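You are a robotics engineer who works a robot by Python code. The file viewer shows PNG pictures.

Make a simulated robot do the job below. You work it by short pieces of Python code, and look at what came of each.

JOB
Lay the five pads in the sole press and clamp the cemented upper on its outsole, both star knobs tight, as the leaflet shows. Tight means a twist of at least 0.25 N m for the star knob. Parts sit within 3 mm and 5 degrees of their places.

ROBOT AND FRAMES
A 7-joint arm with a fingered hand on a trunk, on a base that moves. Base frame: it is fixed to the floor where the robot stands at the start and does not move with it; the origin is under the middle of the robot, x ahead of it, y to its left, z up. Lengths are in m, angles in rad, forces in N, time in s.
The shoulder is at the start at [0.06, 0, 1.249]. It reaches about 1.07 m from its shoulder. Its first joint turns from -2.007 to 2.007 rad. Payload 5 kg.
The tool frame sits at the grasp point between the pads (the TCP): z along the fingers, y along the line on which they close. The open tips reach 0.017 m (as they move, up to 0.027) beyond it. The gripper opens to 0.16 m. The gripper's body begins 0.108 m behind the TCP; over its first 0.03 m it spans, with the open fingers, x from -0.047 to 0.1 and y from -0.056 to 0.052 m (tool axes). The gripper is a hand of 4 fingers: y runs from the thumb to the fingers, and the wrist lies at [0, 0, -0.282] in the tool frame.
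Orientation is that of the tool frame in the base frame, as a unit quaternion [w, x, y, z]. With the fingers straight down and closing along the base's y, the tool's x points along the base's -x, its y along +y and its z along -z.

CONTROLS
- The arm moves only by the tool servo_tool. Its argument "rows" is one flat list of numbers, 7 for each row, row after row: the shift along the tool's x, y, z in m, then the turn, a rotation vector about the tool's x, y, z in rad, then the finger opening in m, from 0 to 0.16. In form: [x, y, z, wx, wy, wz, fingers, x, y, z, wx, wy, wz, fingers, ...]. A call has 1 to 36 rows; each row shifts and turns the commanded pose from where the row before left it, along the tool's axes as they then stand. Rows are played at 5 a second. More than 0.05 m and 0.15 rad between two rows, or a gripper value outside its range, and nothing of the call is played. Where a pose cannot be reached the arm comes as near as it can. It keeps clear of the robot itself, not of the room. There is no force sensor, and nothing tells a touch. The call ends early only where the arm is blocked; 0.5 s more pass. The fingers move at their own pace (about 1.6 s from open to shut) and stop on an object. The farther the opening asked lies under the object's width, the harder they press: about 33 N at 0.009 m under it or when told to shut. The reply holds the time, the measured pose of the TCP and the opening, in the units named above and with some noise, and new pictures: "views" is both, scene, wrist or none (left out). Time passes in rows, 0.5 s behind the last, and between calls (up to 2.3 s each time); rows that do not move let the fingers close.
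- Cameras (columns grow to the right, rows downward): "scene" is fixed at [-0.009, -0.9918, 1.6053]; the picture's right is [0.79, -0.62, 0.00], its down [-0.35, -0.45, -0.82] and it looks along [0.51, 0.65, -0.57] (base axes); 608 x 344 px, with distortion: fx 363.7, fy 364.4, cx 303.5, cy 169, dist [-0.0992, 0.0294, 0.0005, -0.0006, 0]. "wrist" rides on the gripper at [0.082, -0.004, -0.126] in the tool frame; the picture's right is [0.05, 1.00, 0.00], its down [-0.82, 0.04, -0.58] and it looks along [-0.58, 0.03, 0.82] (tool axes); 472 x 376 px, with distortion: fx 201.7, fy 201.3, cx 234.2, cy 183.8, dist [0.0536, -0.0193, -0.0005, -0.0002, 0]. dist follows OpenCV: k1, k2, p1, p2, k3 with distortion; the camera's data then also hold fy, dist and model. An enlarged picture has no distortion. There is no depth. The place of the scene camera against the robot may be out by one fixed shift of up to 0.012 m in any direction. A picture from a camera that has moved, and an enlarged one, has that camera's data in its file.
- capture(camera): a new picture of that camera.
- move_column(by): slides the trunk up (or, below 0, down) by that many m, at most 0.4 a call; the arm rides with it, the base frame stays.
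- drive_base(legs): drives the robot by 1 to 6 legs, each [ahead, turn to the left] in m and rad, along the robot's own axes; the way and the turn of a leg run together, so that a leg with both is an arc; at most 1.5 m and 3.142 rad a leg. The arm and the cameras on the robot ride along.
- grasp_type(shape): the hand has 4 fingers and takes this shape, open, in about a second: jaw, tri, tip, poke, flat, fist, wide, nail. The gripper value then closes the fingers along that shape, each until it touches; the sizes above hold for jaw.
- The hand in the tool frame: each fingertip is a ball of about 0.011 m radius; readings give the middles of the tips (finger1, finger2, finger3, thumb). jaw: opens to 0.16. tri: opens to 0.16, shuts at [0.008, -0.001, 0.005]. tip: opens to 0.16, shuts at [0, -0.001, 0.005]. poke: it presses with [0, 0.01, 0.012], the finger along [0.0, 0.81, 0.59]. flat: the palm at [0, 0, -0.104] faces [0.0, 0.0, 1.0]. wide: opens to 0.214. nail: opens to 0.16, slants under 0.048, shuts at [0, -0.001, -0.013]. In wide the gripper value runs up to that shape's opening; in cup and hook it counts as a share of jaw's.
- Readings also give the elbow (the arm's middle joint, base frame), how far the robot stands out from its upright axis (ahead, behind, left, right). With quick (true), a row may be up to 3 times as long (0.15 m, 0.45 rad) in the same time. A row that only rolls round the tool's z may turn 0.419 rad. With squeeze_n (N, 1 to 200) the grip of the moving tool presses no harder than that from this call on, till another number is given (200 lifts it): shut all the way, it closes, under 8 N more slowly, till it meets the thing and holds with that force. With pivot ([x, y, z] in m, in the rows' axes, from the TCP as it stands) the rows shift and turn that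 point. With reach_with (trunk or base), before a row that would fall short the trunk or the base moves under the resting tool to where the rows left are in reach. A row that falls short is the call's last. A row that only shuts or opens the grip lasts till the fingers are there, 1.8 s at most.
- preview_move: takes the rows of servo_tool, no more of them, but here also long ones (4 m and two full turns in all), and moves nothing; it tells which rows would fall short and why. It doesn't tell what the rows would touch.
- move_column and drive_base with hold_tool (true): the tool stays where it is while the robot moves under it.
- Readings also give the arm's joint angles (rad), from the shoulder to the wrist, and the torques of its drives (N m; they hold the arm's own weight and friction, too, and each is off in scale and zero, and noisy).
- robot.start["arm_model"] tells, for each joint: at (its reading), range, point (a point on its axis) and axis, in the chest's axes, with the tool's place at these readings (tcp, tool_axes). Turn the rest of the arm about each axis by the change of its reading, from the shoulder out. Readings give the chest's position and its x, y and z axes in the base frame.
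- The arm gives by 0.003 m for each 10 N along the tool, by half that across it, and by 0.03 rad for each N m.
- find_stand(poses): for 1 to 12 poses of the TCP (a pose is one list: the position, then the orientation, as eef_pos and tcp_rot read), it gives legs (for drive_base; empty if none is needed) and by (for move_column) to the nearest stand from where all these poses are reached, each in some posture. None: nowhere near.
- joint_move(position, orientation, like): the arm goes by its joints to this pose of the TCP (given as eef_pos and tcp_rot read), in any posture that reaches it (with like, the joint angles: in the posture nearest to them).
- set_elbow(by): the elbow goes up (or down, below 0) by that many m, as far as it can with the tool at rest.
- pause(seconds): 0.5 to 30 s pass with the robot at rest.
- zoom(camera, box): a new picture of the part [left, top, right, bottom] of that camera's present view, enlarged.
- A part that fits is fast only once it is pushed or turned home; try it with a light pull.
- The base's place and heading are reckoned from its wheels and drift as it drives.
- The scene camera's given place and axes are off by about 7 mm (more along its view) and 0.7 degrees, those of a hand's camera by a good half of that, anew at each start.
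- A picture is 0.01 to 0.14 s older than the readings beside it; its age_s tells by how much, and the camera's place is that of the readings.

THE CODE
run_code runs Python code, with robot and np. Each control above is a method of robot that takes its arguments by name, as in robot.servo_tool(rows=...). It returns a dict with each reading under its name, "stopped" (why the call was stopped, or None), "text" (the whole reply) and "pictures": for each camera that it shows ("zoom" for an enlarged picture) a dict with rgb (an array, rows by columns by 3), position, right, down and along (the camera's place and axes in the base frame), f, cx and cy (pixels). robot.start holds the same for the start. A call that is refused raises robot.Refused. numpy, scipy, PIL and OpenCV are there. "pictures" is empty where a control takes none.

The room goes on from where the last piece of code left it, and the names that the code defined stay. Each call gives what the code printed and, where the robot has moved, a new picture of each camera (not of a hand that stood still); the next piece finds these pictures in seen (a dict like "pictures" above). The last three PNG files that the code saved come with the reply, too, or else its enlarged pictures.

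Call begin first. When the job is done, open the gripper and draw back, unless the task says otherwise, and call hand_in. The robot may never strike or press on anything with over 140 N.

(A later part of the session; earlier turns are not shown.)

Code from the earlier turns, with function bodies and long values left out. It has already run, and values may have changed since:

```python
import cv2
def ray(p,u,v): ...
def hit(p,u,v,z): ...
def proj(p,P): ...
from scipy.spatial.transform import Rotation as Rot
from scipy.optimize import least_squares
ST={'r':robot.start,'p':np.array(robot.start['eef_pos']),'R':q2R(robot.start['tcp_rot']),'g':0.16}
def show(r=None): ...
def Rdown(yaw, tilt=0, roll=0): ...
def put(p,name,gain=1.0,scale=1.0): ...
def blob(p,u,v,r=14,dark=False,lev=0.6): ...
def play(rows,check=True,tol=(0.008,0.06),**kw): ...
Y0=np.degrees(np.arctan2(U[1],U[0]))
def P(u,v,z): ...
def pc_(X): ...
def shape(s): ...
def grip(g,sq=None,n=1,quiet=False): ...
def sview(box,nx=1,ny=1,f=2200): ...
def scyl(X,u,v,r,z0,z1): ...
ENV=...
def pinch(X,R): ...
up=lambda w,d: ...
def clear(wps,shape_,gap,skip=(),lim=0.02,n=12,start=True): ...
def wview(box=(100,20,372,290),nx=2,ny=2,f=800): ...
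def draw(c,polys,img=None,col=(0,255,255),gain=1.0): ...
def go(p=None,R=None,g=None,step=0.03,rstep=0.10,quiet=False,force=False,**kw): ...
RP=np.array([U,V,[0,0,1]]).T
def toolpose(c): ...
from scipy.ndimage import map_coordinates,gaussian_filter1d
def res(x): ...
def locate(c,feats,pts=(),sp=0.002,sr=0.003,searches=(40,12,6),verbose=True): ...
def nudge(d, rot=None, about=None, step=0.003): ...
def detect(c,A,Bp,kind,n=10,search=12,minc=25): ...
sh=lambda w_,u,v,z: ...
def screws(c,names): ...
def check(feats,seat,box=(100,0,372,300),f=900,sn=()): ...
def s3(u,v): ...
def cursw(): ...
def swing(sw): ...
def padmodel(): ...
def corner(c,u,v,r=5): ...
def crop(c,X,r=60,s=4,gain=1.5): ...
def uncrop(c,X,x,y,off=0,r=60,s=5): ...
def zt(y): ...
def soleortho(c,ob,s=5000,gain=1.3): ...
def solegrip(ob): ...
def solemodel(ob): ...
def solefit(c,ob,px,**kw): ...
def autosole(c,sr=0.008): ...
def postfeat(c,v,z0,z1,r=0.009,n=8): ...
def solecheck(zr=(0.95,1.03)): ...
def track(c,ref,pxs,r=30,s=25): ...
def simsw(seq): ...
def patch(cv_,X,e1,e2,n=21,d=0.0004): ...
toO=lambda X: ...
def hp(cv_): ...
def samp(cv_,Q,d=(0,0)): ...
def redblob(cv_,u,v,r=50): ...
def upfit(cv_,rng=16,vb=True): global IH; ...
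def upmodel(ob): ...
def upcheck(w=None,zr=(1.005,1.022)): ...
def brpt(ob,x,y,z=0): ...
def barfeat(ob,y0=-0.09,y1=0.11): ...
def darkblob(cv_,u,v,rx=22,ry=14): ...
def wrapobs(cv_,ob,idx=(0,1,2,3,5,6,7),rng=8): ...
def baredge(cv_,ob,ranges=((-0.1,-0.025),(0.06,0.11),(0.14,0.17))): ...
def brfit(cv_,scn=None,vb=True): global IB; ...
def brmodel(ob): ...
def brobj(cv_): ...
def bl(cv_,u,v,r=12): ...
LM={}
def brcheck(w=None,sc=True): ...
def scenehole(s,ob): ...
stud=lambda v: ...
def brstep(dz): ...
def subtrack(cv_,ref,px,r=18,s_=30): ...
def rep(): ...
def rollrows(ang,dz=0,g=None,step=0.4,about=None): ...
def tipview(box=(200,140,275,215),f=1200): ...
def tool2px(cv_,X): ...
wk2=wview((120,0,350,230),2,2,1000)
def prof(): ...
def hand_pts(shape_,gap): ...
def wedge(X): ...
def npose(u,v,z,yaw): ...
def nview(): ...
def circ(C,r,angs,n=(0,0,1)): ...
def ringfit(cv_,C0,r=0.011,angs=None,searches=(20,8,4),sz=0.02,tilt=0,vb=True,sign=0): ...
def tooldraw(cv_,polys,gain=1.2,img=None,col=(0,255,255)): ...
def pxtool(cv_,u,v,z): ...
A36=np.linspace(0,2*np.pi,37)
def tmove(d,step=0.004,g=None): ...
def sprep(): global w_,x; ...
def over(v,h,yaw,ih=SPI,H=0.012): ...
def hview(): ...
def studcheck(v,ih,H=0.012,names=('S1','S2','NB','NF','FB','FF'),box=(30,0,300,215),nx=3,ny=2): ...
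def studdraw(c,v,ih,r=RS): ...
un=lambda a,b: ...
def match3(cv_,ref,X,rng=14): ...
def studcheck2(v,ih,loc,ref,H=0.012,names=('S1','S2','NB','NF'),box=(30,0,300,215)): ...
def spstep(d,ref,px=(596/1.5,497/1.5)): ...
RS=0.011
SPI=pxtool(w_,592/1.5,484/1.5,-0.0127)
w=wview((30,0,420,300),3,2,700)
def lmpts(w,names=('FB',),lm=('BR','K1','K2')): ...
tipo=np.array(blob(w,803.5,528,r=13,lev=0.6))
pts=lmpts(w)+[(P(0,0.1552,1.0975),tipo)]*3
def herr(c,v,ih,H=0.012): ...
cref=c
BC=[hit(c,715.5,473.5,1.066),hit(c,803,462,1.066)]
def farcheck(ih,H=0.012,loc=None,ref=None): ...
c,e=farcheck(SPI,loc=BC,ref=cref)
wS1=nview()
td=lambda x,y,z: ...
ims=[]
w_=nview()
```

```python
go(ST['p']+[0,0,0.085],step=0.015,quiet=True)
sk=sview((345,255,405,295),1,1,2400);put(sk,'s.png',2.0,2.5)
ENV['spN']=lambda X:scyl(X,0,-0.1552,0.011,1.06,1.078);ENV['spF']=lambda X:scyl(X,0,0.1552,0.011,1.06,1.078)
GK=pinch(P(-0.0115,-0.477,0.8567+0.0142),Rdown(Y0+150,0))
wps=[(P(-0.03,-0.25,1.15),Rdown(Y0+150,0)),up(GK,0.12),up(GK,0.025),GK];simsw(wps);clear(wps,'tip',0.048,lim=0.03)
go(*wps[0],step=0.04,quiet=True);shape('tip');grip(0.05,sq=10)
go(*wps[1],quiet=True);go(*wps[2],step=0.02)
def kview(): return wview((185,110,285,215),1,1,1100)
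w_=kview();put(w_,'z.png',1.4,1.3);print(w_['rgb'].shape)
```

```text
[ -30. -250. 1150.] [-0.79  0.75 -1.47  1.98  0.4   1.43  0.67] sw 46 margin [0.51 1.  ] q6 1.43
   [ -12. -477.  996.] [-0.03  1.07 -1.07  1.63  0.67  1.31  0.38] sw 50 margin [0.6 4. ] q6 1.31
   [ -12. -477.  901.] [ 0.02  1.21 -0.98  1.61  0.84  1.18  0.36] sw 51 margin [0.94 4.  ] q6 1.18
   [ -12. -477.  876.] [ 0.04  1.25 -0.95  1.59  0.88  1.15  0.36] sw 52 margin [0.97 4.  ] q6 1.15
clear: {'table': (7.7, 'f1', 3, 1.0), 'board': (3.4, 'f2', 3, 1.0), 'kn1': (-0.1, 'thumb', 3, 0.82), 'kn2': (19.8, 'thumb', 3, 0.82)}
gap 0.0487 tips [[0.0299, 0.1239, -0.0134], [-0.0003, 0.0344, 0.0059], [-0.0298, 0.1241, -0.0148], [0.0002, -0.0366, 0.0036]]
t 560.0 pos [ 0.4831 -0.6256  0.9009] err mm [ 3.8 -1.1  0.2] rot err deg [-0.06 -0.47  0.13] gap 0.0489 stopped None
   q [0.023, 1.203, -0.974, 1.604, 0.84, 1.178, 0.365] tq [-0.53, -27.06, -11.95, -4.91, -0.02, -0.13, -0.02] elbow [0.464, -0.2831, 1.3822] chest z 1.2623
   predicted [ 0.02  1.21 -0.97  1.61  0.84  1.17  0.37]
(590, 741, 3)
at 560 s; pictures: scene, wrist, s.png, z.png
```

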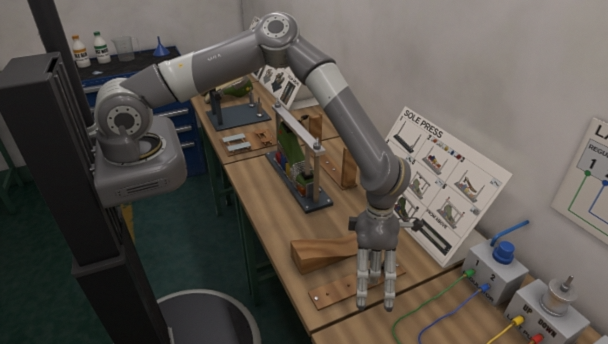

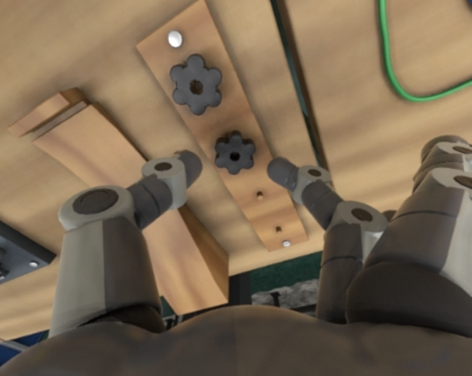

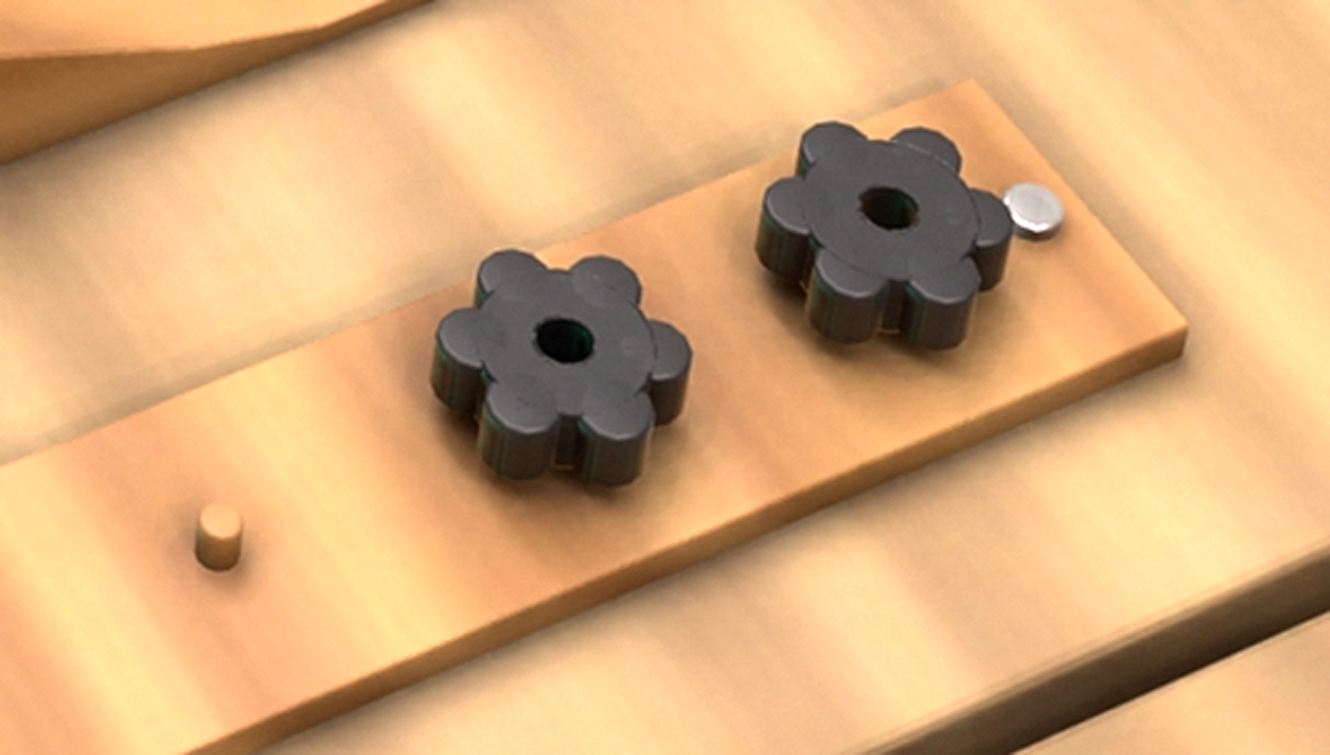

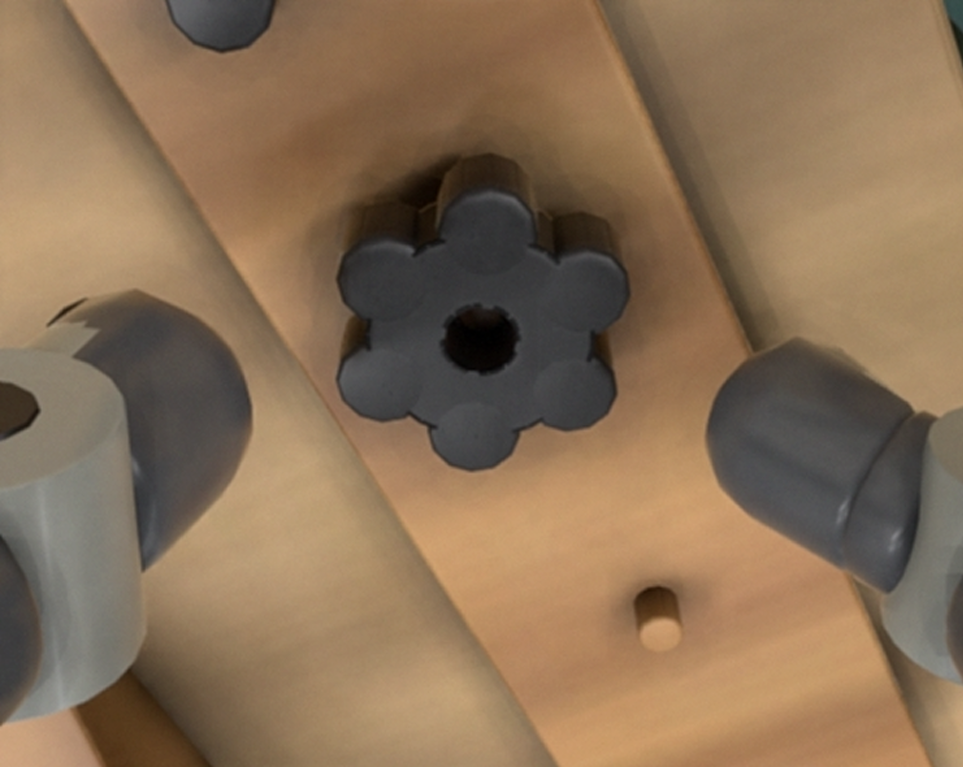

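```python
xs=[ringfit(wk2,pxtool(wk2,*q,0.11),r=0.011,sign=-1,searches=(10,5,3)) for q in[(629.5,801),(642,586)]]
zs=np.mean([a[2] for a in xs]);print('spacer top z tool',zs)
def lobes(x,KR,kr,ks=range(6),half=80,n=9):
    Q=Rot.from_rotvec([-x[5],x[4],0]).as_matrix();out=[]
    for k in ks:
        a=x[3]+k*np.pi/3;t=a+np.radians(np.linspace(-half,half,n))
        L=np.c_[KR*np.cos(a)+kr*np.cos(t),KR*np.sin(a)+kr*np.sin(t),0*t];out.append(x[:3]+L@Q.T)
    return out
def knobfit(cv_,x0,KRr=None,ks=range(6),searches=(14,7,4),sz=0.02,tilt=0,free=False,vb=True,half=70):
    KRr=KD if KRr is None else KRr
    im=cv2.GaussianBlur(np.log(cv_['rgb'].astype(np.float32)+25),(0,0),1.0);x=np.r_[x0[:6],KRr].astype(float);z0=x[2]
    pr=lambda x,dr=0:tool2px(cv_,np.vstack(lobes(x,x[6],x[7]+dr,ks,half,11)))
    for se in searches:
        p0=pr(x);N=pr(x,0.0003)-p0;N/=np.linalg.norm(N,axis=1)[:,None]
        ts=np.arange(-se-2,se+2.1,0.5);Q=p0[:,None]+ts[None,:,None]*N[:,None]
        pf=np.stack([map_coordinates(im[...,k],[Q[...,1],Q[...,0]],order=1) for k in range(3)],-1)
        g=np.linalg.norm(np.gradient(pf,axis=1),axis=2)[:,4:-4];d=ts[4:-4][g.argmax(1)];o=p0+d[:,None]*N
        def res(x): return np.r_[((pr(x)-o)*N).sum(1),(x[2]-z0)/sz,x[4:6]/max(tilt,1e-5),(x[6:]-KRr)/(0.01 if free else 1e-6)]
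        s_=least_squares(res,x,x_scale=[.001,.001,.001,.01,.01,.01,.001,.001],loss='cauchy',f_scale=max(1.0,se/6));x=s_.x
    e=s_.fun[:len(p0)]
    if vb: print('  knob (tool mm)',np.round(x[:3]*1000,2),'ang %.1f'%np.degrees(x[3]),'tilt',np.round(np.degrees(x[4:6]),1),'R,r',np.round(x[6:]*1000,2),'inl',int((np.abs(e)<1.2).sum()),'/',len(e))
    return x
KD=np.array([0.0148,0.0055])
xk=knobfit(wk2,np.r_[pxtool(wk2,659,302,zs-0.005),np.pi/6,0,0],sz=1e-6,free=True,searches=(8,5,3));KD=xk[6:]
xk=knobfit(w_,np.r_[pxtool(w_,481/1.3,340/1.3,0.027),0,0,0],searches=(8,5,3))
def kdraw(cv_,x,gain=1.4): return tooldraw(cv_,lobes(x,*KD,half=100)+[circ(x[:3],0.0047,A36)],gain=gain)
put(kdraw(w_,xk),'z.png',1,1.3);print(np.round(pc_(ST['p']+ST['R']@xk[:3])*1000,1))
```

```text
ring (tool mm) [-63.37  -0.84 114.09] tilt [-0. -0.] inl 48 / 48
  ring (tool mm) [ -4.36  -0.56 120.22] tilt [0. 0.] inl 41 / 48
spacer top z tool 0.11715238601405117
  knob (tool mm) [ 58.51  -0.33 112.15] ang 30.1 tilt [-0.  0.] R,r [13.94  5.87] inl 56 / 66
  knob (tool mm) [-4.24  0.35 33.29] ang -0.0 tilt [0. 0.] R,r [13.94  5.87] inl 48 / 66
[ -15.6 -475.6  867.4]
at 560 s; pictures: z.png
```

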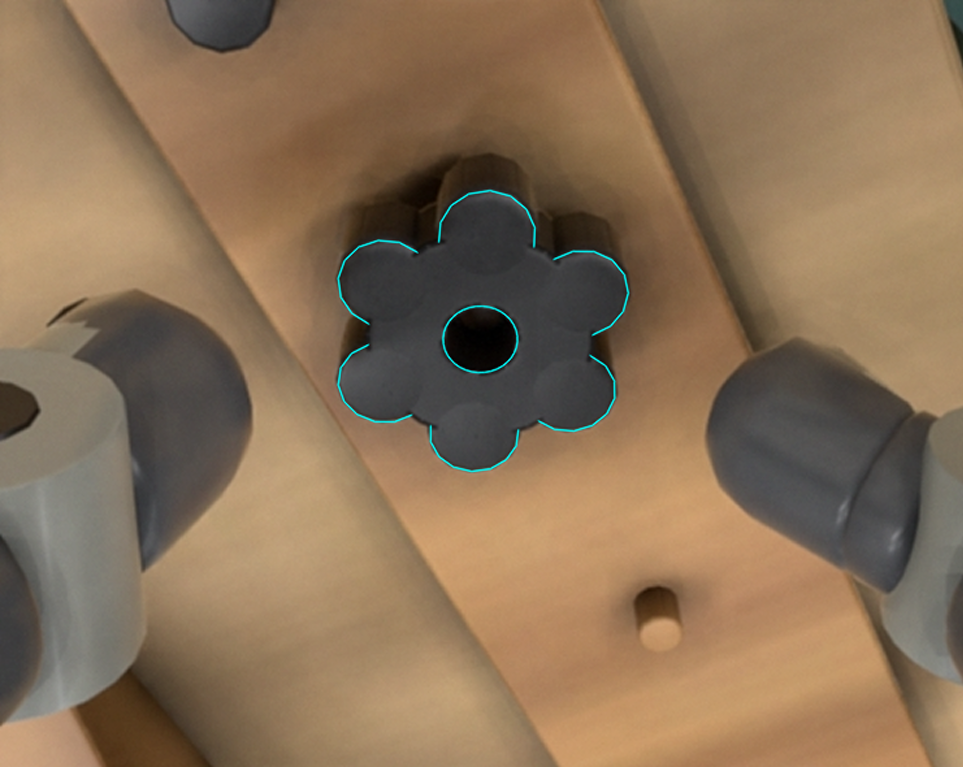

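```python
skA=sview((305,255,405,312),1,1,2400)
f2=lambda q,s_:((q[0]+0.5)/s_-0.5,(q[1]+0.5)/s_-0.5)
S_=[pc_(hit(skA,*f2(q,2),0.8687)) for q in[(364,518),(648,402)]];print(np.round(np.array(S_)*1000,1))
v0=np.mean([a[1] for a in S_])
def hitv(cv_,u,v,v0):
    o=pc_(cv_['position']);d=RP.T@ray(cv_,u,v);return o+d*(v0-o[1])/d[1]
for q in[(564.5,340),(889,208),(219,520),(1033,207)]: print(np.round(hitv(sk,*f2(q,2.5),v0)*1000,1))
for q in[(217,611)]: print(np.round(hitv(skA,*f2(q,2),v0)*1000,1))
# width of the knob in the scene picture
X=P(*hitv(sk,*f2((564.5,340),2.5),v0))
put(draw(sk,[[X+RP@(np.array(p)-np.array([0,0,0])) for p in L] for L in lobes(np.array([0,0,0,np.pi/6,0,0]),0.0136,0.00573,half=100)]+[[X+RP@np.array(p)-[0,0,0.011] for p in L] for L in lobes(np.array([0,0,0,np.pi/6,0,0]),0.0136,0.00573,half=100,ks=(3,4))],gain=2)[70:220,150:310],'s.png',1,6)
```

```text
[[-129.8 -478.5  868.7]
 [ -69.4 -478.4  868.7]]
[  -9.  -478.5  874.1]
[  51.3 -478.5  874.2]
[ -69.5 -478.5  864.4]
[  81.6 -478.5  859.2]
[-159.7 -478.5  858.8]
at 560 s; pictures: s.png
```

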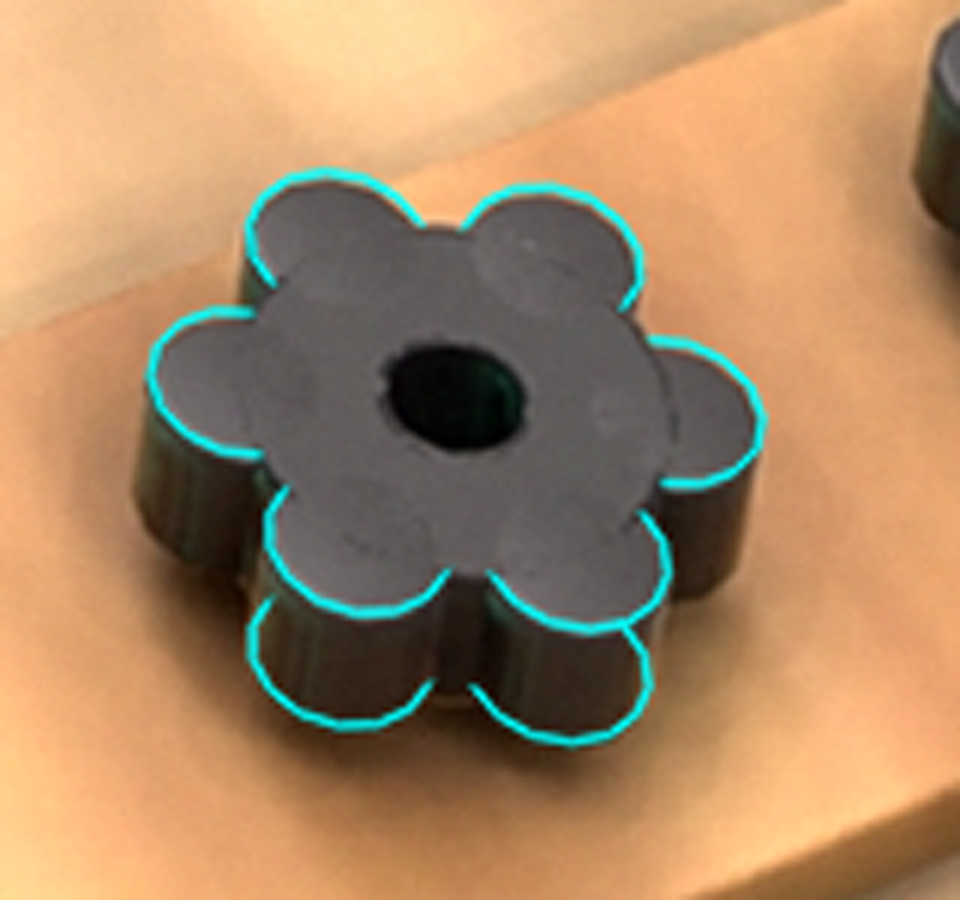

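```python
KD=np.array([0.0134,0.00563])
xk=knobfit(w_,np.r_[pxtool(w_,481/1.3,340/1.3,0.027),0,0,0],searches=(5,3))
tmove((xk[0]*1000,xk[1]*1000+0.7,xk[2]*1000-4.0))
w_=kview();xk=knobfit(w_,np.r_[0,-0.0007,0.004,0,0,0],sz=0.002)
tmove((xk[0]*1000,xk[1]*1000+0.7,2.2))
w_=kview();xk=knobfit(w_,np.r_[0,-0.0007,0.0018,0,0,0],sz=0.002);show();print('cmd z',ST['p'][2])
put(kdraw(w_,xk),'z.png',1,1.3)
```

```text
knob (tool mm) [-0.95  0.13 26.98] ang 0.0 tilt [0. 0.] R,r [13.4   5.63] inl 49 / 66
  knob (tool mm) [-0.89 -0.28  3.72] ang 0.1 tilt [ 0. -0.] R,r [13.4   5.63] inl 48 / 66
  knob (tool mm) [ 0.23 -1.59  1.45] ang 0.0 tilt [0. 0.] R,r [13.4   5.63] inl 46 / 66
t 561.9 pos [ 0.4814 -0.6257  0.8767] err mm [ 4.3 -1.5  1.2] rot err deg [-0.06 -0.47  0.13] gap 0.0489 stopped None
   q [0.04, 1.239, -0.946, 1.592, 0.881, 1.141, 0.361] tq [0.36, -26.96, -11.2, -4.77, -0.02, -0.07, -0.05] elbow [0.4648, -0.2906, 1.3662] chest z 1.2622
cmd z 0.8755212950964661
at 562 s; pictures: scene, wrist, z.png
```

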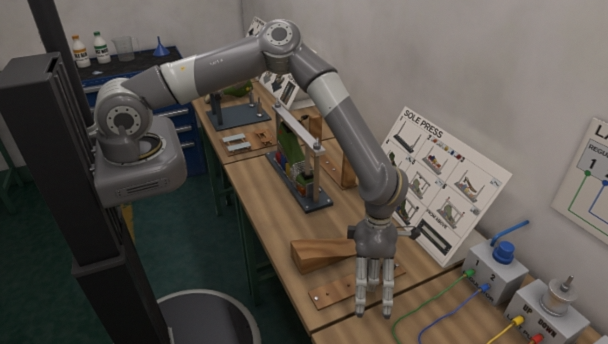

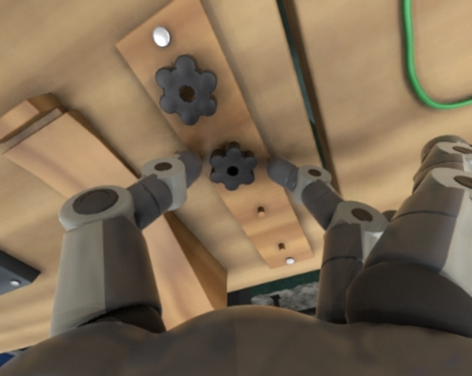

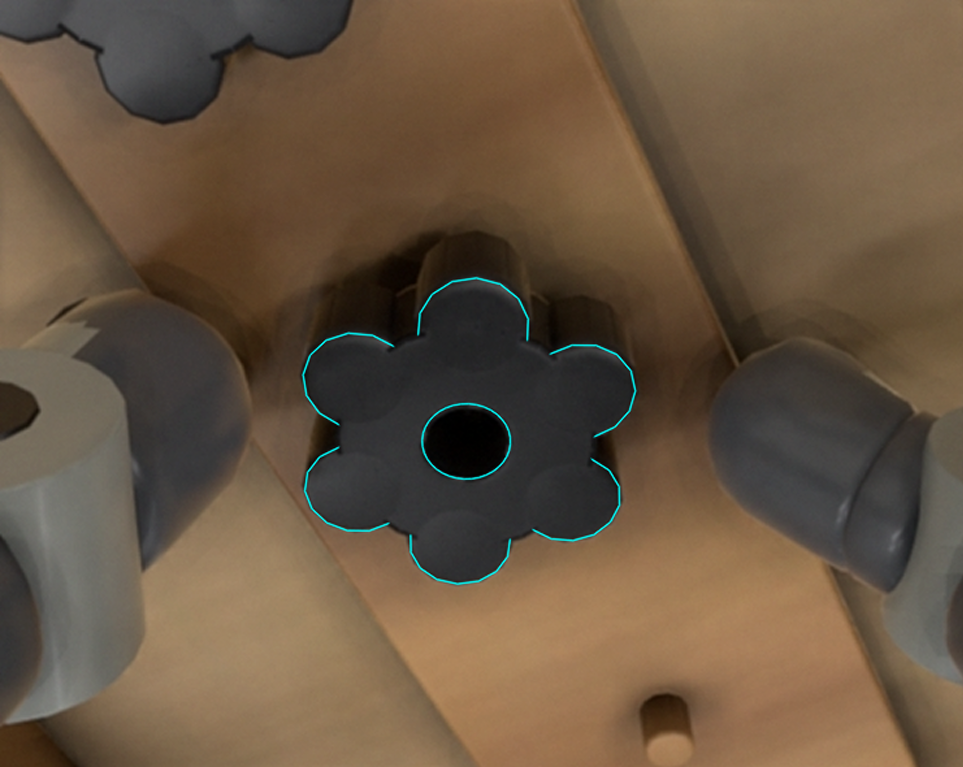

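```python
tmove((0,-0.6,0.3))
r=play([[0,0,0,0,0,0,0.0]]*2,squeeze_n=10);print(r['finger_gap'])
r=play([[0,0,-0.004,0,0,0,0.0]]*3+[[0,0,-0.008,0,0,0,0.0]]*2);print(r['finger_gap'],r['fingertips'])
w_=kview();xk=knobfit(w_,np.r_[0,-0.0007,0.0013,0,0,0],sz=0.002,tilt=0.05,half=55)
put(kdraw(w_,xk),'z.png',1,1.3)
```

```text
0.0325
0.0318 [[0.03, 0.0998, 0.002], [-0.0001, 0.0278, 0.0047], [-0.0291, 0.102, 0.0015], [0.0002, -0.0238, 0.004]]
  knob (tool mm) [-4.4  -0.79  9.97] ang 2.3 tilt [1.2 6.1] R,r [13.4   5.63] inl 24 / 66
at 565 s; pictures: scene, wrist, z.png
```

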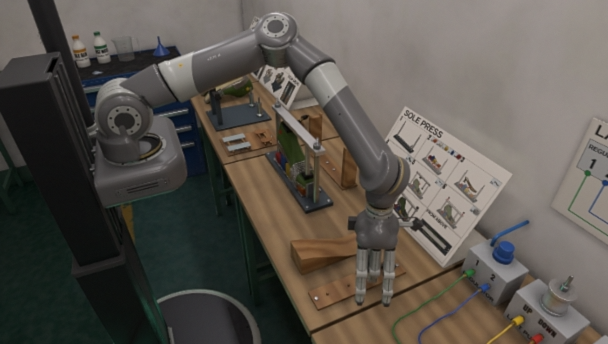

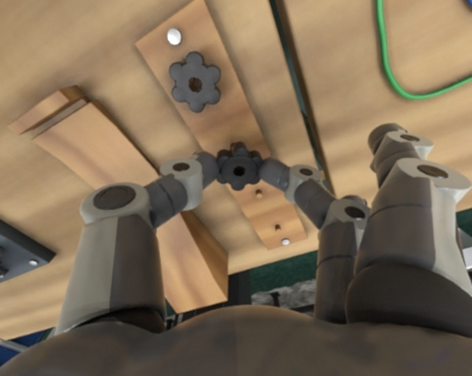

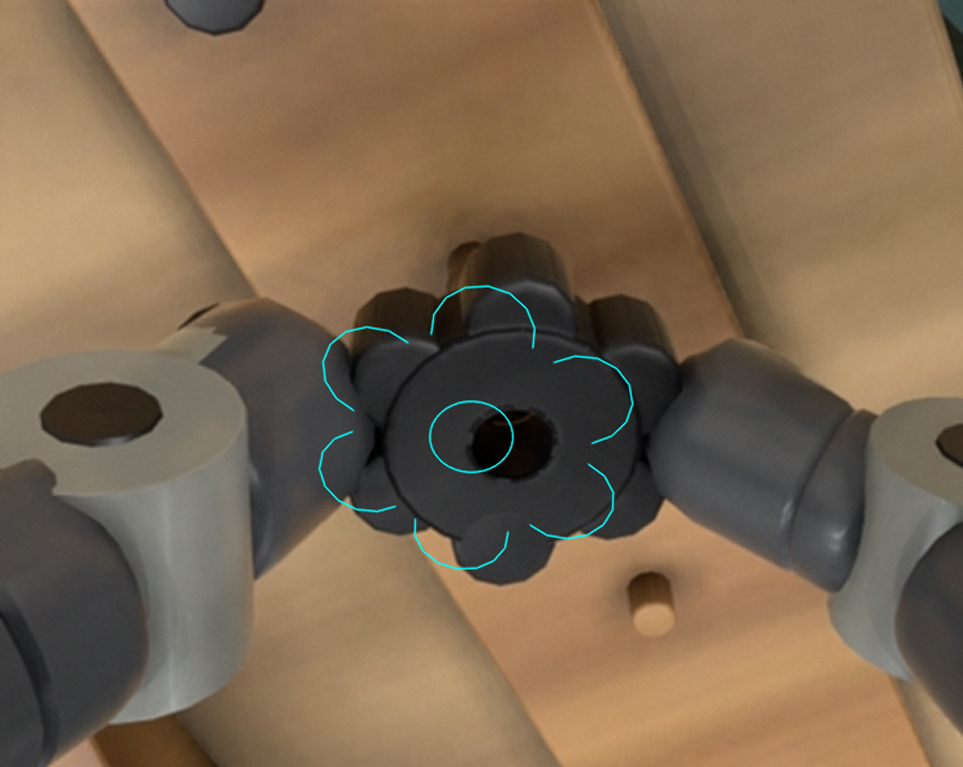

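```python
xk=knobfit(w_,np.r_[pxtool(w_,513/1.3,443/1.3,0.0013),0,0,0],sz=0.002,tilt=0.05,half=55,searches=(6,4,3))
go(ST['p']+[0,0,0.03],step=0.01,quiet=True);robot.pause(seconds=1.5)
w_=kview();xk=knobfit(w_,xk,sz=0.002,tilt=0.05,half=55,searches=(10,4,3));print(ST['r']['fingertips'])
put(kdraw(w_,xk,2.0),'z.png',1,1.3)
```

```text
knob (tool mm) [-0.35  3.45  2.43] ang 0.3 tilt [-0.  -2.9] R,r [13.4   5.63] inl 53 / 66
  knob (tool mm) [-0.18  3.42  2.15] ang 0.3 tilt [ 0.2 -2.9] R,r [13.4   5.63] inl 53 / 66
[[0.0298, 0.102, 0.0012], [-0.0001, 0.0278, 0.0047], [-0.03, 0.1018, 0.0018], [0.0002, -0.0238, 0.004]]
at 568 s; pictures: scene, wrist, z.png
```

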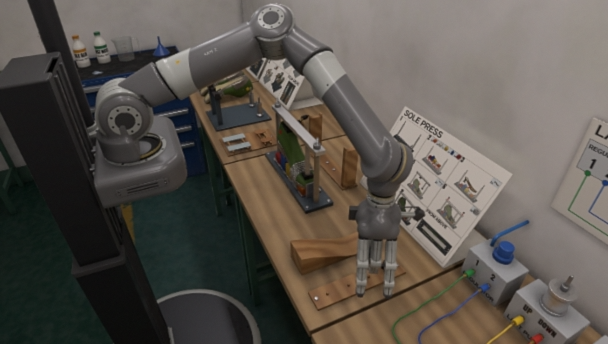

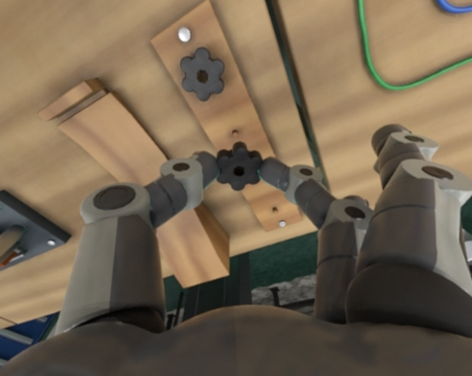

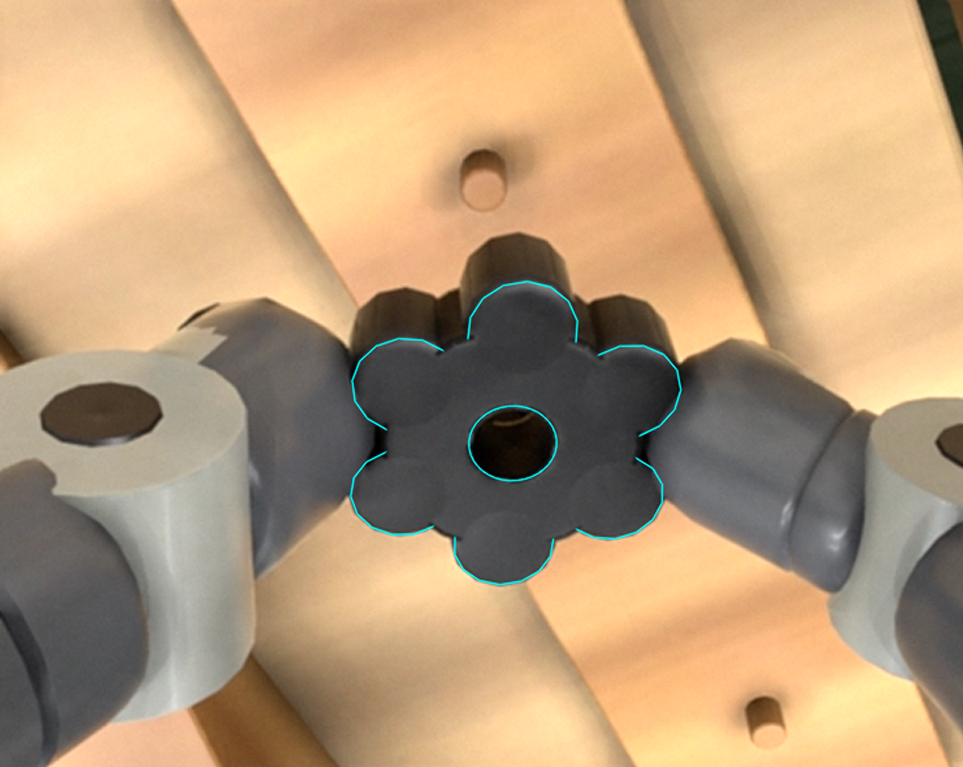

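```python
def kaxis(x): a=np.array([x[4],x[5],1.0]);return a/np.linalg.norm(a)
def kdraw(cv_,x,gain=1.4):
    xb=x.copy();xb[:3]=x[:3]+kaxis(x)*0.0112
    return tooldraw(cv_,lobes(x,*KD,half=100)+[circ(x[:3],0.0047,A36)]+lobes(xb,*KD,half=90,ks=(0,1,5)),gain=gain)
x0=xk.copy();x0[4:6]=0
put(np.hstack([kdraw(w_,xk,2.2)[150:480,230:560],kdraw(w_,x0,2.2)[150:480,230:560]]),'z.png',1,2.6)
```

```text
at 568 s; pictures: z.png
```

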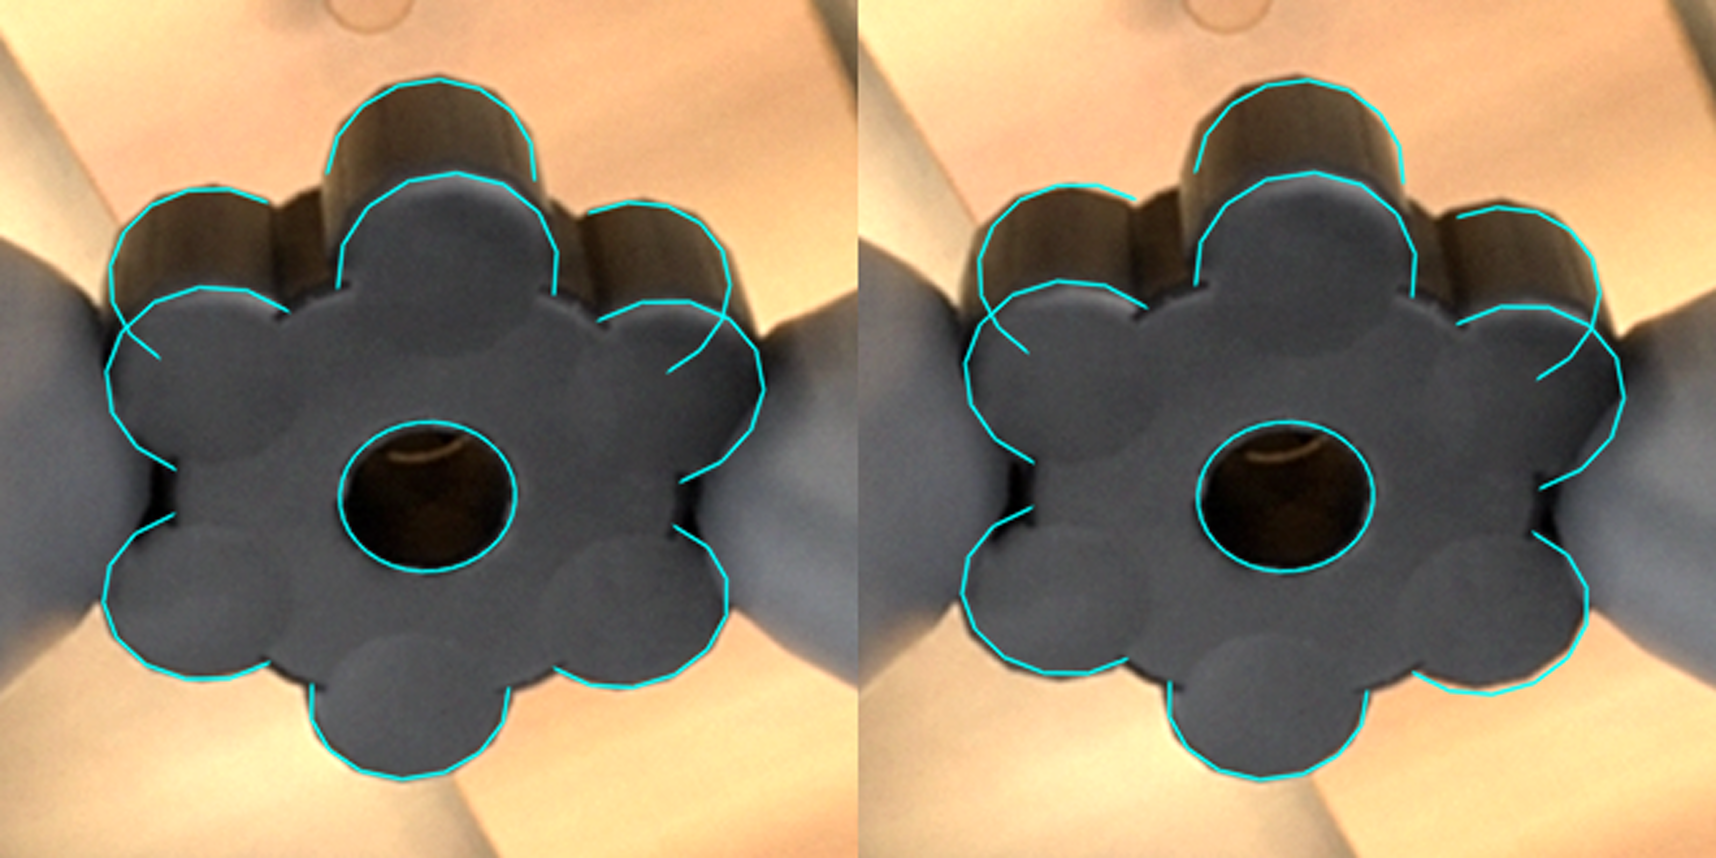

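```python
KH=0.0175
def kover(v,h,yaw,x):
    a=kaxis(x);b=x[:3]+a*KH;Q=Rot.align_vectors([[0,0,1.]],[a])[0].as_matrix()
    R=Rdown(Y0+yaw,0)@Q;return P(0,v,1.0975+h)-R@b,R
K1=kover(-0.1552,0.044,390,xk);pm=P(-0.02,-0.28,1.17)
wps=[(P(-0.015,-0.44,1.03),ST['R']),(pm,ST['R']),(pm,Rdown(Y0+270,0)),(pm,Rdown(Y0+380,0)),K1];simsw(wps);print(clear(wps,'tip',0.03,lim=0.03))
for w in wps[:4]: go(*w,step=0.03,rstep=0.14,quiet=True)
go(*K1,step=0.02)
w_=kview();xk=knobfit(w_,xk,sz=0.002,tilt=0.05,half=55,searches=(8,4,3))
w=wview((90,0,380,260),2,2,750);put(w,'w.png',1.2)
```

```text
[ -15. -440. 1030.] [-0.14  0.98 -1.13  1.72  0.62  1.32  0.41] sw 49 margin [0.85 4.  ] q6 1.24
   [ -20. -280. 1170.] [-0.69  0.72 -1.45  1.89  0.34  1.48  0.65] sw 45 margin [0.67 4.  ] q6 1.33
   [ -20. -280. 1170.] [-0.4   0.36 -0.91  1.89 -0.02  1.23 -0.99] sw 17 margin [0.67 2.  ] q6 1.23
   [ -20. -280. 1170.] [-0.1   0.27 -0.53  1.89 -0.17  1.19 -2.76] sw 8 margin [0.24 7.  ] q6 1.19
   [   2. -158. 1161.] [-0.24  0.27 -0.42  1.9  -0.15  1.2  -2.7 ] sw 7 margin [0.25 7.  ] q6 1.19
clear: {}
0.03970391635309593
t 580.1 pos [ 0.5639 -0.3187  1.1628] err mm [ 0.7 -2.3  1.8] rot err deg [-0.27 -0.53 -0.15] gap 0.0304 stopped None
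   q [-0.241, 0.272, -0.429, 1.908, -0.147, 1.192, -2.702] tq [0.74, -18.23, -1.53, -11.19, 0.11, 0.38, -0.05] elbow [0.2516, -0.1712, 1.6283] chest z 1.2644
   predicted [-0.22  0.27 -0.4   1.91 -0.16  1.2  -2.7 ]
  knob (tool mm) [-0.14  2.88  2.64] ang -0.4 tilt [-0.2 -1.2] R,r [13.4   5.63] inl 50 / 66
at 580 s; pictures: scene, wrist, w.png
```

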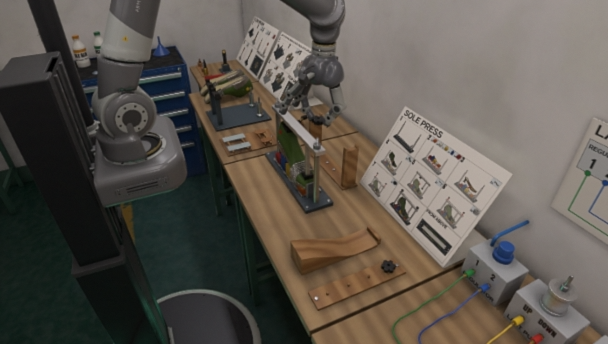

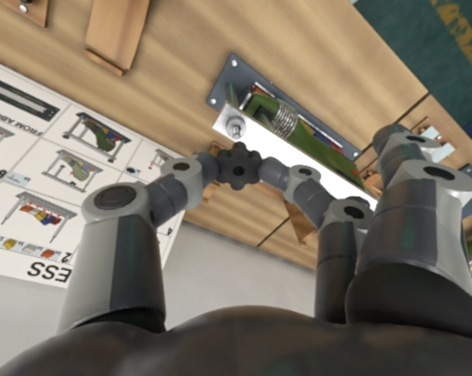

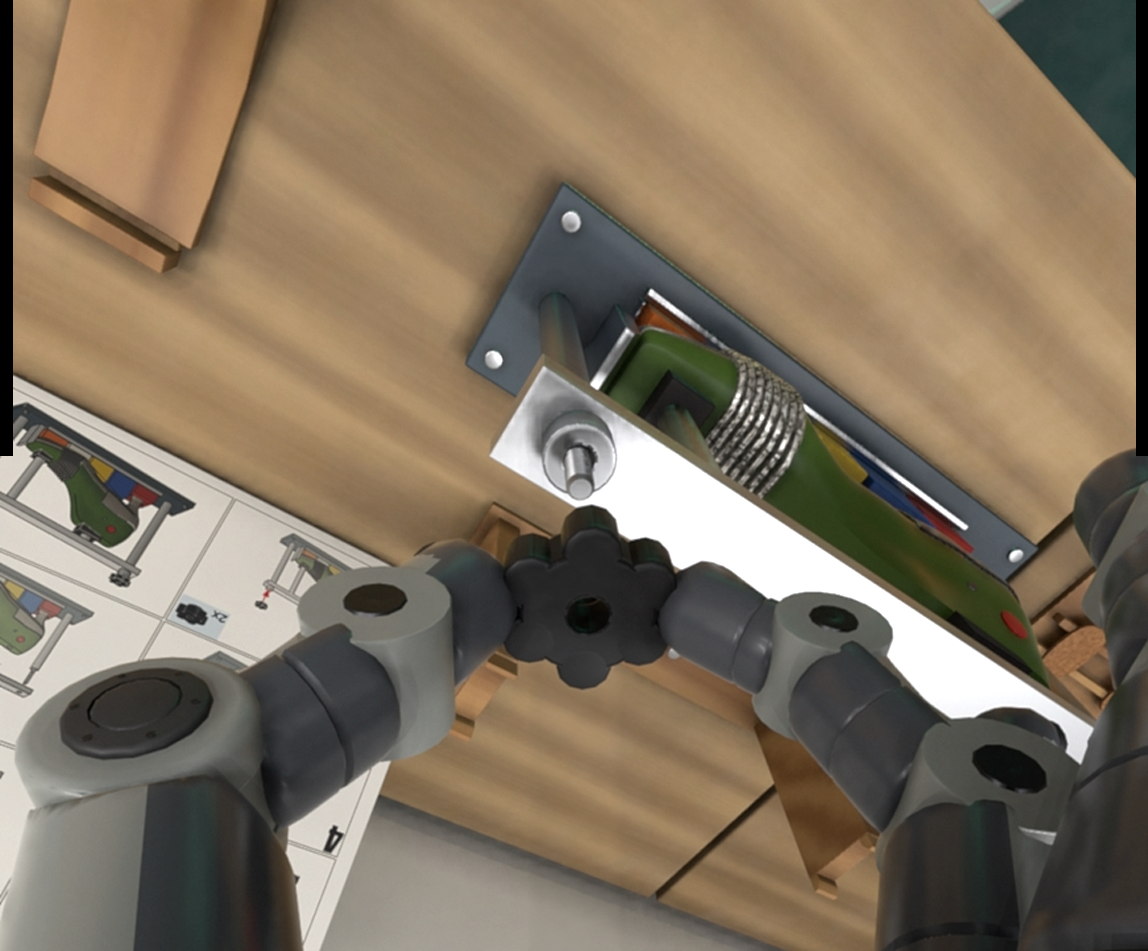

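```python
tipo=np.array([580.7,487.0]);pts=screws(w,('NF','NB','FF'))+[(P(0,-0.1552,1.0975),tipo)]*3
c=locate(w,[],pts=pts,searches=(5,),sr=0.003);print([np.round(proj(c,X)[0]-o,1) for X,o in pts])
def kerr(c,v,x):
    p_,R_=toolpose(c);a=R_@kaxis(x);b=p_+R_@x[:3]+a*KH;e=(pc_(b)-[0,v,1.0975])*1000;t=np.degrees(RP.T@a)[:2]
    print('  knob bottom - stud tip (press mm)',np.round(e,2),'tool axes',np.round(R_.T@RP@e,2),'axis tilt',np.round(t,2));return e,t,b
def kcorrect(e,t,b,h,gain=1.0,step=0.004):
    # t: lean of the down-pointing axis along u,v (deg)
    nudge((-e[0]*gain,-e[1]*gain,h-e[2]),rot=(-t[1],t[0],0),about=ST['p']+ST['R']@(xk[:3]+kaxis(xk)*KH),step=step)
e,t,b=kerr(c,-0.1552,xk);cref=c
BC=[hit(c,492,457,1.066),hit(c,546,366,1.066)];print([np.round(pc_(X)*1000,1) for X in BC])
kcorrect(e,t,b,4.0,step=0.008)
def kcheck(v,names,loc,ref,lm=(),box=(130,20,360,240)):
    global xk,w_
    w=wview(box,2,2,750);pts=lmpts(w,names,lm);c=locate(w,[],pts=pts,searches=(5,),sr=0.003,verbose=False);print('  res',[np.round(proj(c,X)[0]-o,1) for X,o in pts])
    for X in loc:
        o,sc_=match3(c,ref,X,8);print('   local',np.round(o-proj(c,X)[0],1),round(sc_,2))
        if sc_>0.7: pts+=[(X,o)]*2
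    c=locate(c,[],pts=pts,searches=(5,),sr=0.003,verbose=False)
    w_=kview();xk=knobfit(w_,xk,sz=0.001,tilt=0.05,half=55,searches=(8,4,3))
    return (c,)+kerr(c,v,xk)
c,e,t,b=kcheck(-0.1552,('NF','NB','FF'),BC,cref)
a=draw(c,[circ(P(0,-0.1552,1.0975),0.003,A36),circ(P(0,-0.1552,1.0775),0.011,A36)],gain=1.4);u,v_=tool2px(c,[[0,0,0.02]])[0];put(cv2.getRectSubPix(a,(360,400),(float(u),float(v_))),'z.png',1,2.5)
s=sview((298,115,338,160),1,1,2300);put(s,'s.png',1.5,2.5)
```

```text
locate n 0 inl 1 med px 0.00 shift mm [-0.46  0.42  0.85] mrad [-3.6  0.1 -2.1]
[array([-0.2,  0. ]), array([-0.5, -0.8]), array([-0.2,  0.3]), array([0.2, 0.1]), array([0.2, 0.1]), array([0.2, 0.1])]
  knob bottom - stud tip (press mm) [ 1.83 -1.05 46.13] tool axes [ -1.42   0.13 -46.15] axis tilt [-0.    1.36]
[array([  16.5, -175. , 1066. ]), array([ -15.2, -175.2, 1066. ])]
  res [array([0.1, 0.1]), array([-0.2, -0.2])]
   local [-1.9 -3.2] 0.85
   local [-2.  -4.1] 0.85
  knob (tool mm) [0.32 3.1  2.27] ang 0.5 tilt [-0.9 -2.9] R,r [13.4   5.63] inl 44 / 66
  knob bottom - stud tip (press mm) [0.33 0.61 2.2 ] tool axes [-0.58  0.43 -2.19] axis tilt [ 1.29 -0.79]
at 582 s; pictures: scene, wrist, z.png, s.png
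```

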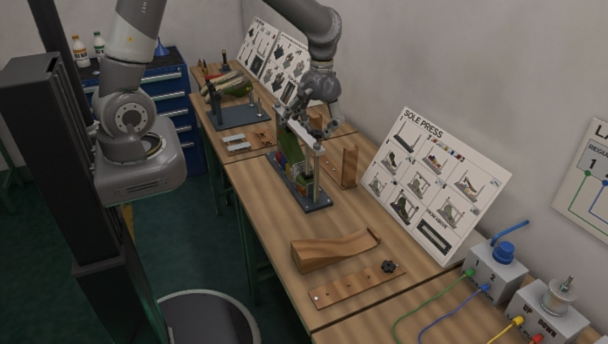

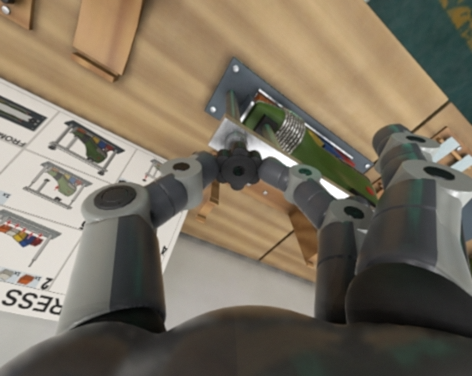

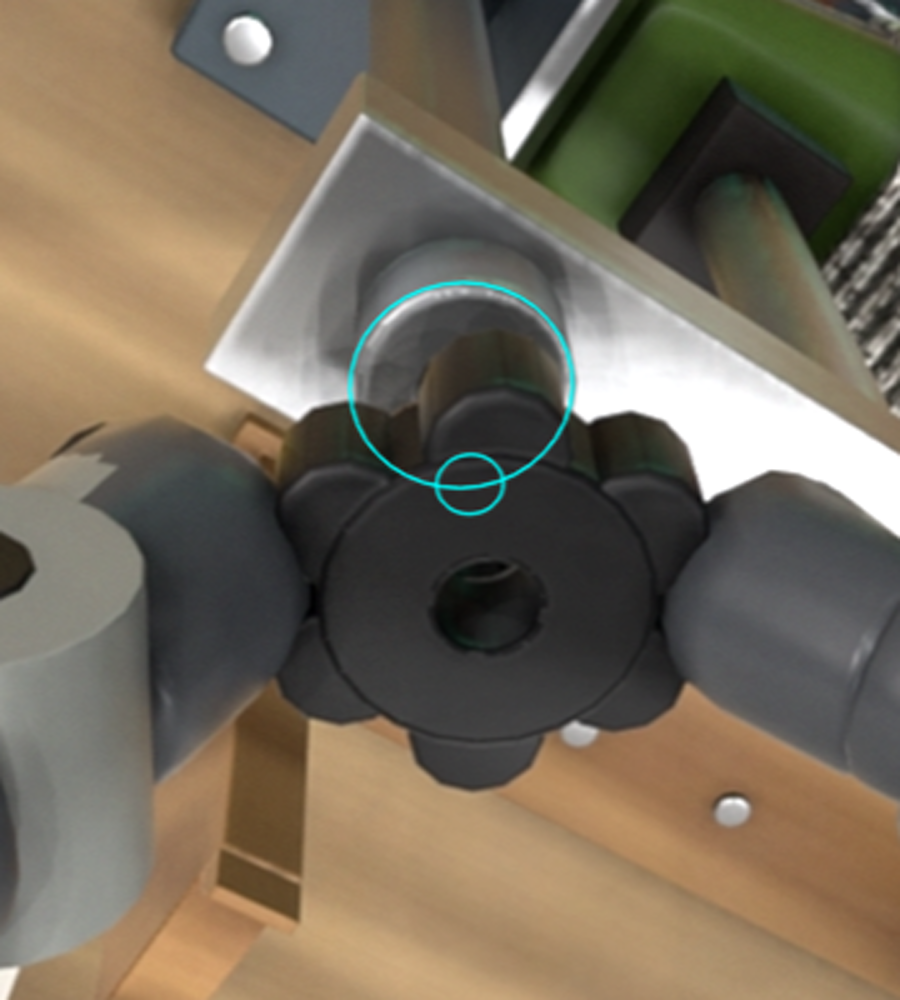

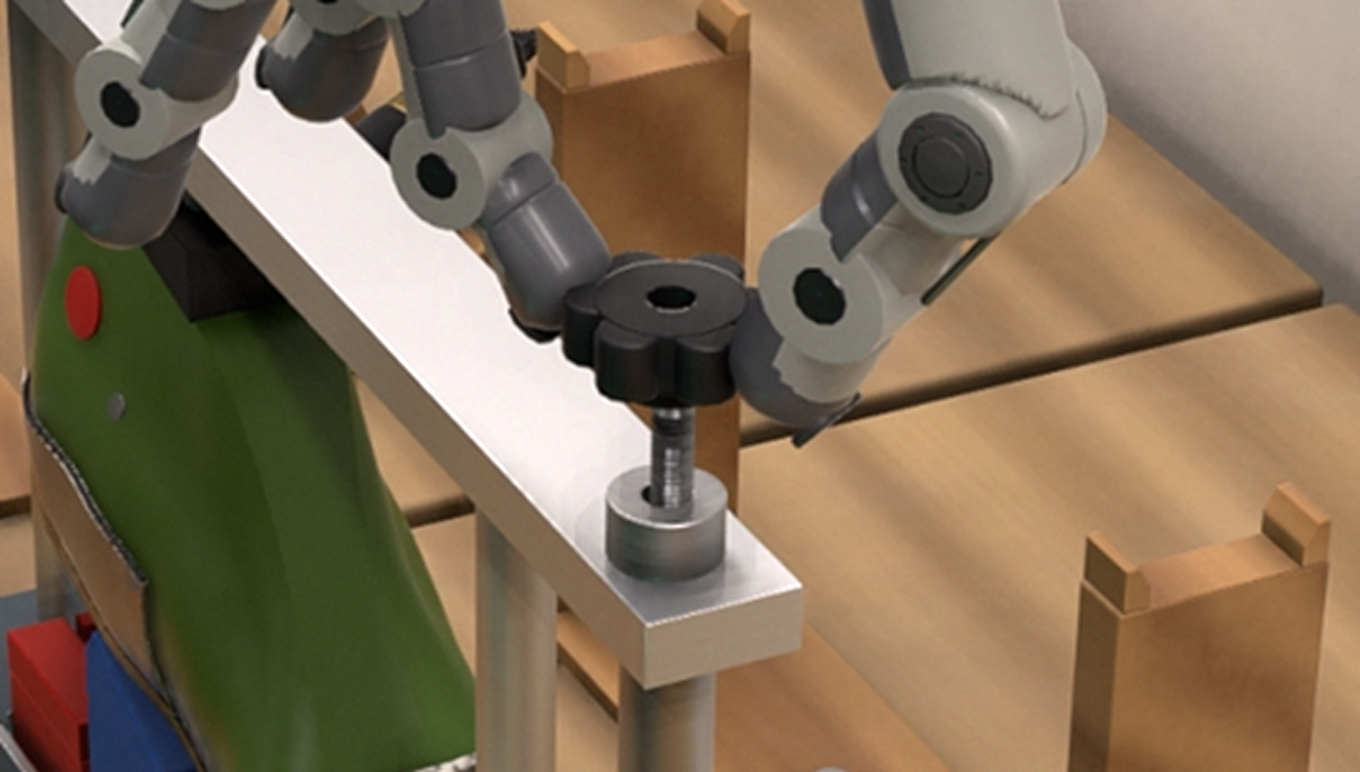

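```python
sK0=s;ims=[]
def kstate(px=(672/2.5,297/2.5),box=(298,115,338,160),ref=None):
    global xk,w_,s
    w_=kview();xk=knobfit(w_,xk,sz=0.001,tilt=0.05,half=55,searches=(8,4,3))
    s=sview(box,1,1,2300);tr=subtrack(s,ref or sK0,px,10,35);print('  scene bore px',tr,'= %.1f mm down'%(tr[1]/2.0),'gap',ST['r']['finger_gap'],'tq',ST['r']['joint torques']);return tr
kcorrect(np.array([0.1,0.5,2.2]),t*0.5,b,0.0,step=0.002);kstate();ims.append(s['rgb'][60:260,180:370])
for d in(-2,-2):
    nudge((0,0,d),step=0.002);kstate();ims.append(s['rgb'][60:260,180:370])
put(np.hstack(ims),'s.png',1.5,3)
```

```text
knob (tool mm) [0.4  3.09 2.1 ] ang 0.3 tilt [-0.7 -2.8] R,r [13.4   5.63] inl 44 / 66
  scene bore px [1.35 3.4  0.98] = 1.7 mm down gap 0.0304 tq [0.11, -18.74, -1.39, -9.55, 0.14, 0.24, 0.04]
  knob (tool mm) [0.28 3.06 2.26] ang 0.4 tilt [-0.7 -2.6] R,r [13.4   5.63] inl 45 / 66
  scene bore px [2.18 8.55 0.97] = 4.3 mm down gap 0.0304 tq [0.41, -19.76, -1.34, -10.25, 0.03, 0.28, -0.05]
  knob (tool mm) [-0.55  2.99  3.33] ang -0.2 tilt [ 0.2 -1. ] R,r [13.4   5.63] inl 50 / 66
  scene bore px [ 3.94 12.97  0.99] = 6.5 mm down gap 0.0304 tq [0.66, -19.49, -2.06, -9.92, 0.09, 0.18, -0.08]
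at 584 s; pictures: scene, wrist, s.png
```

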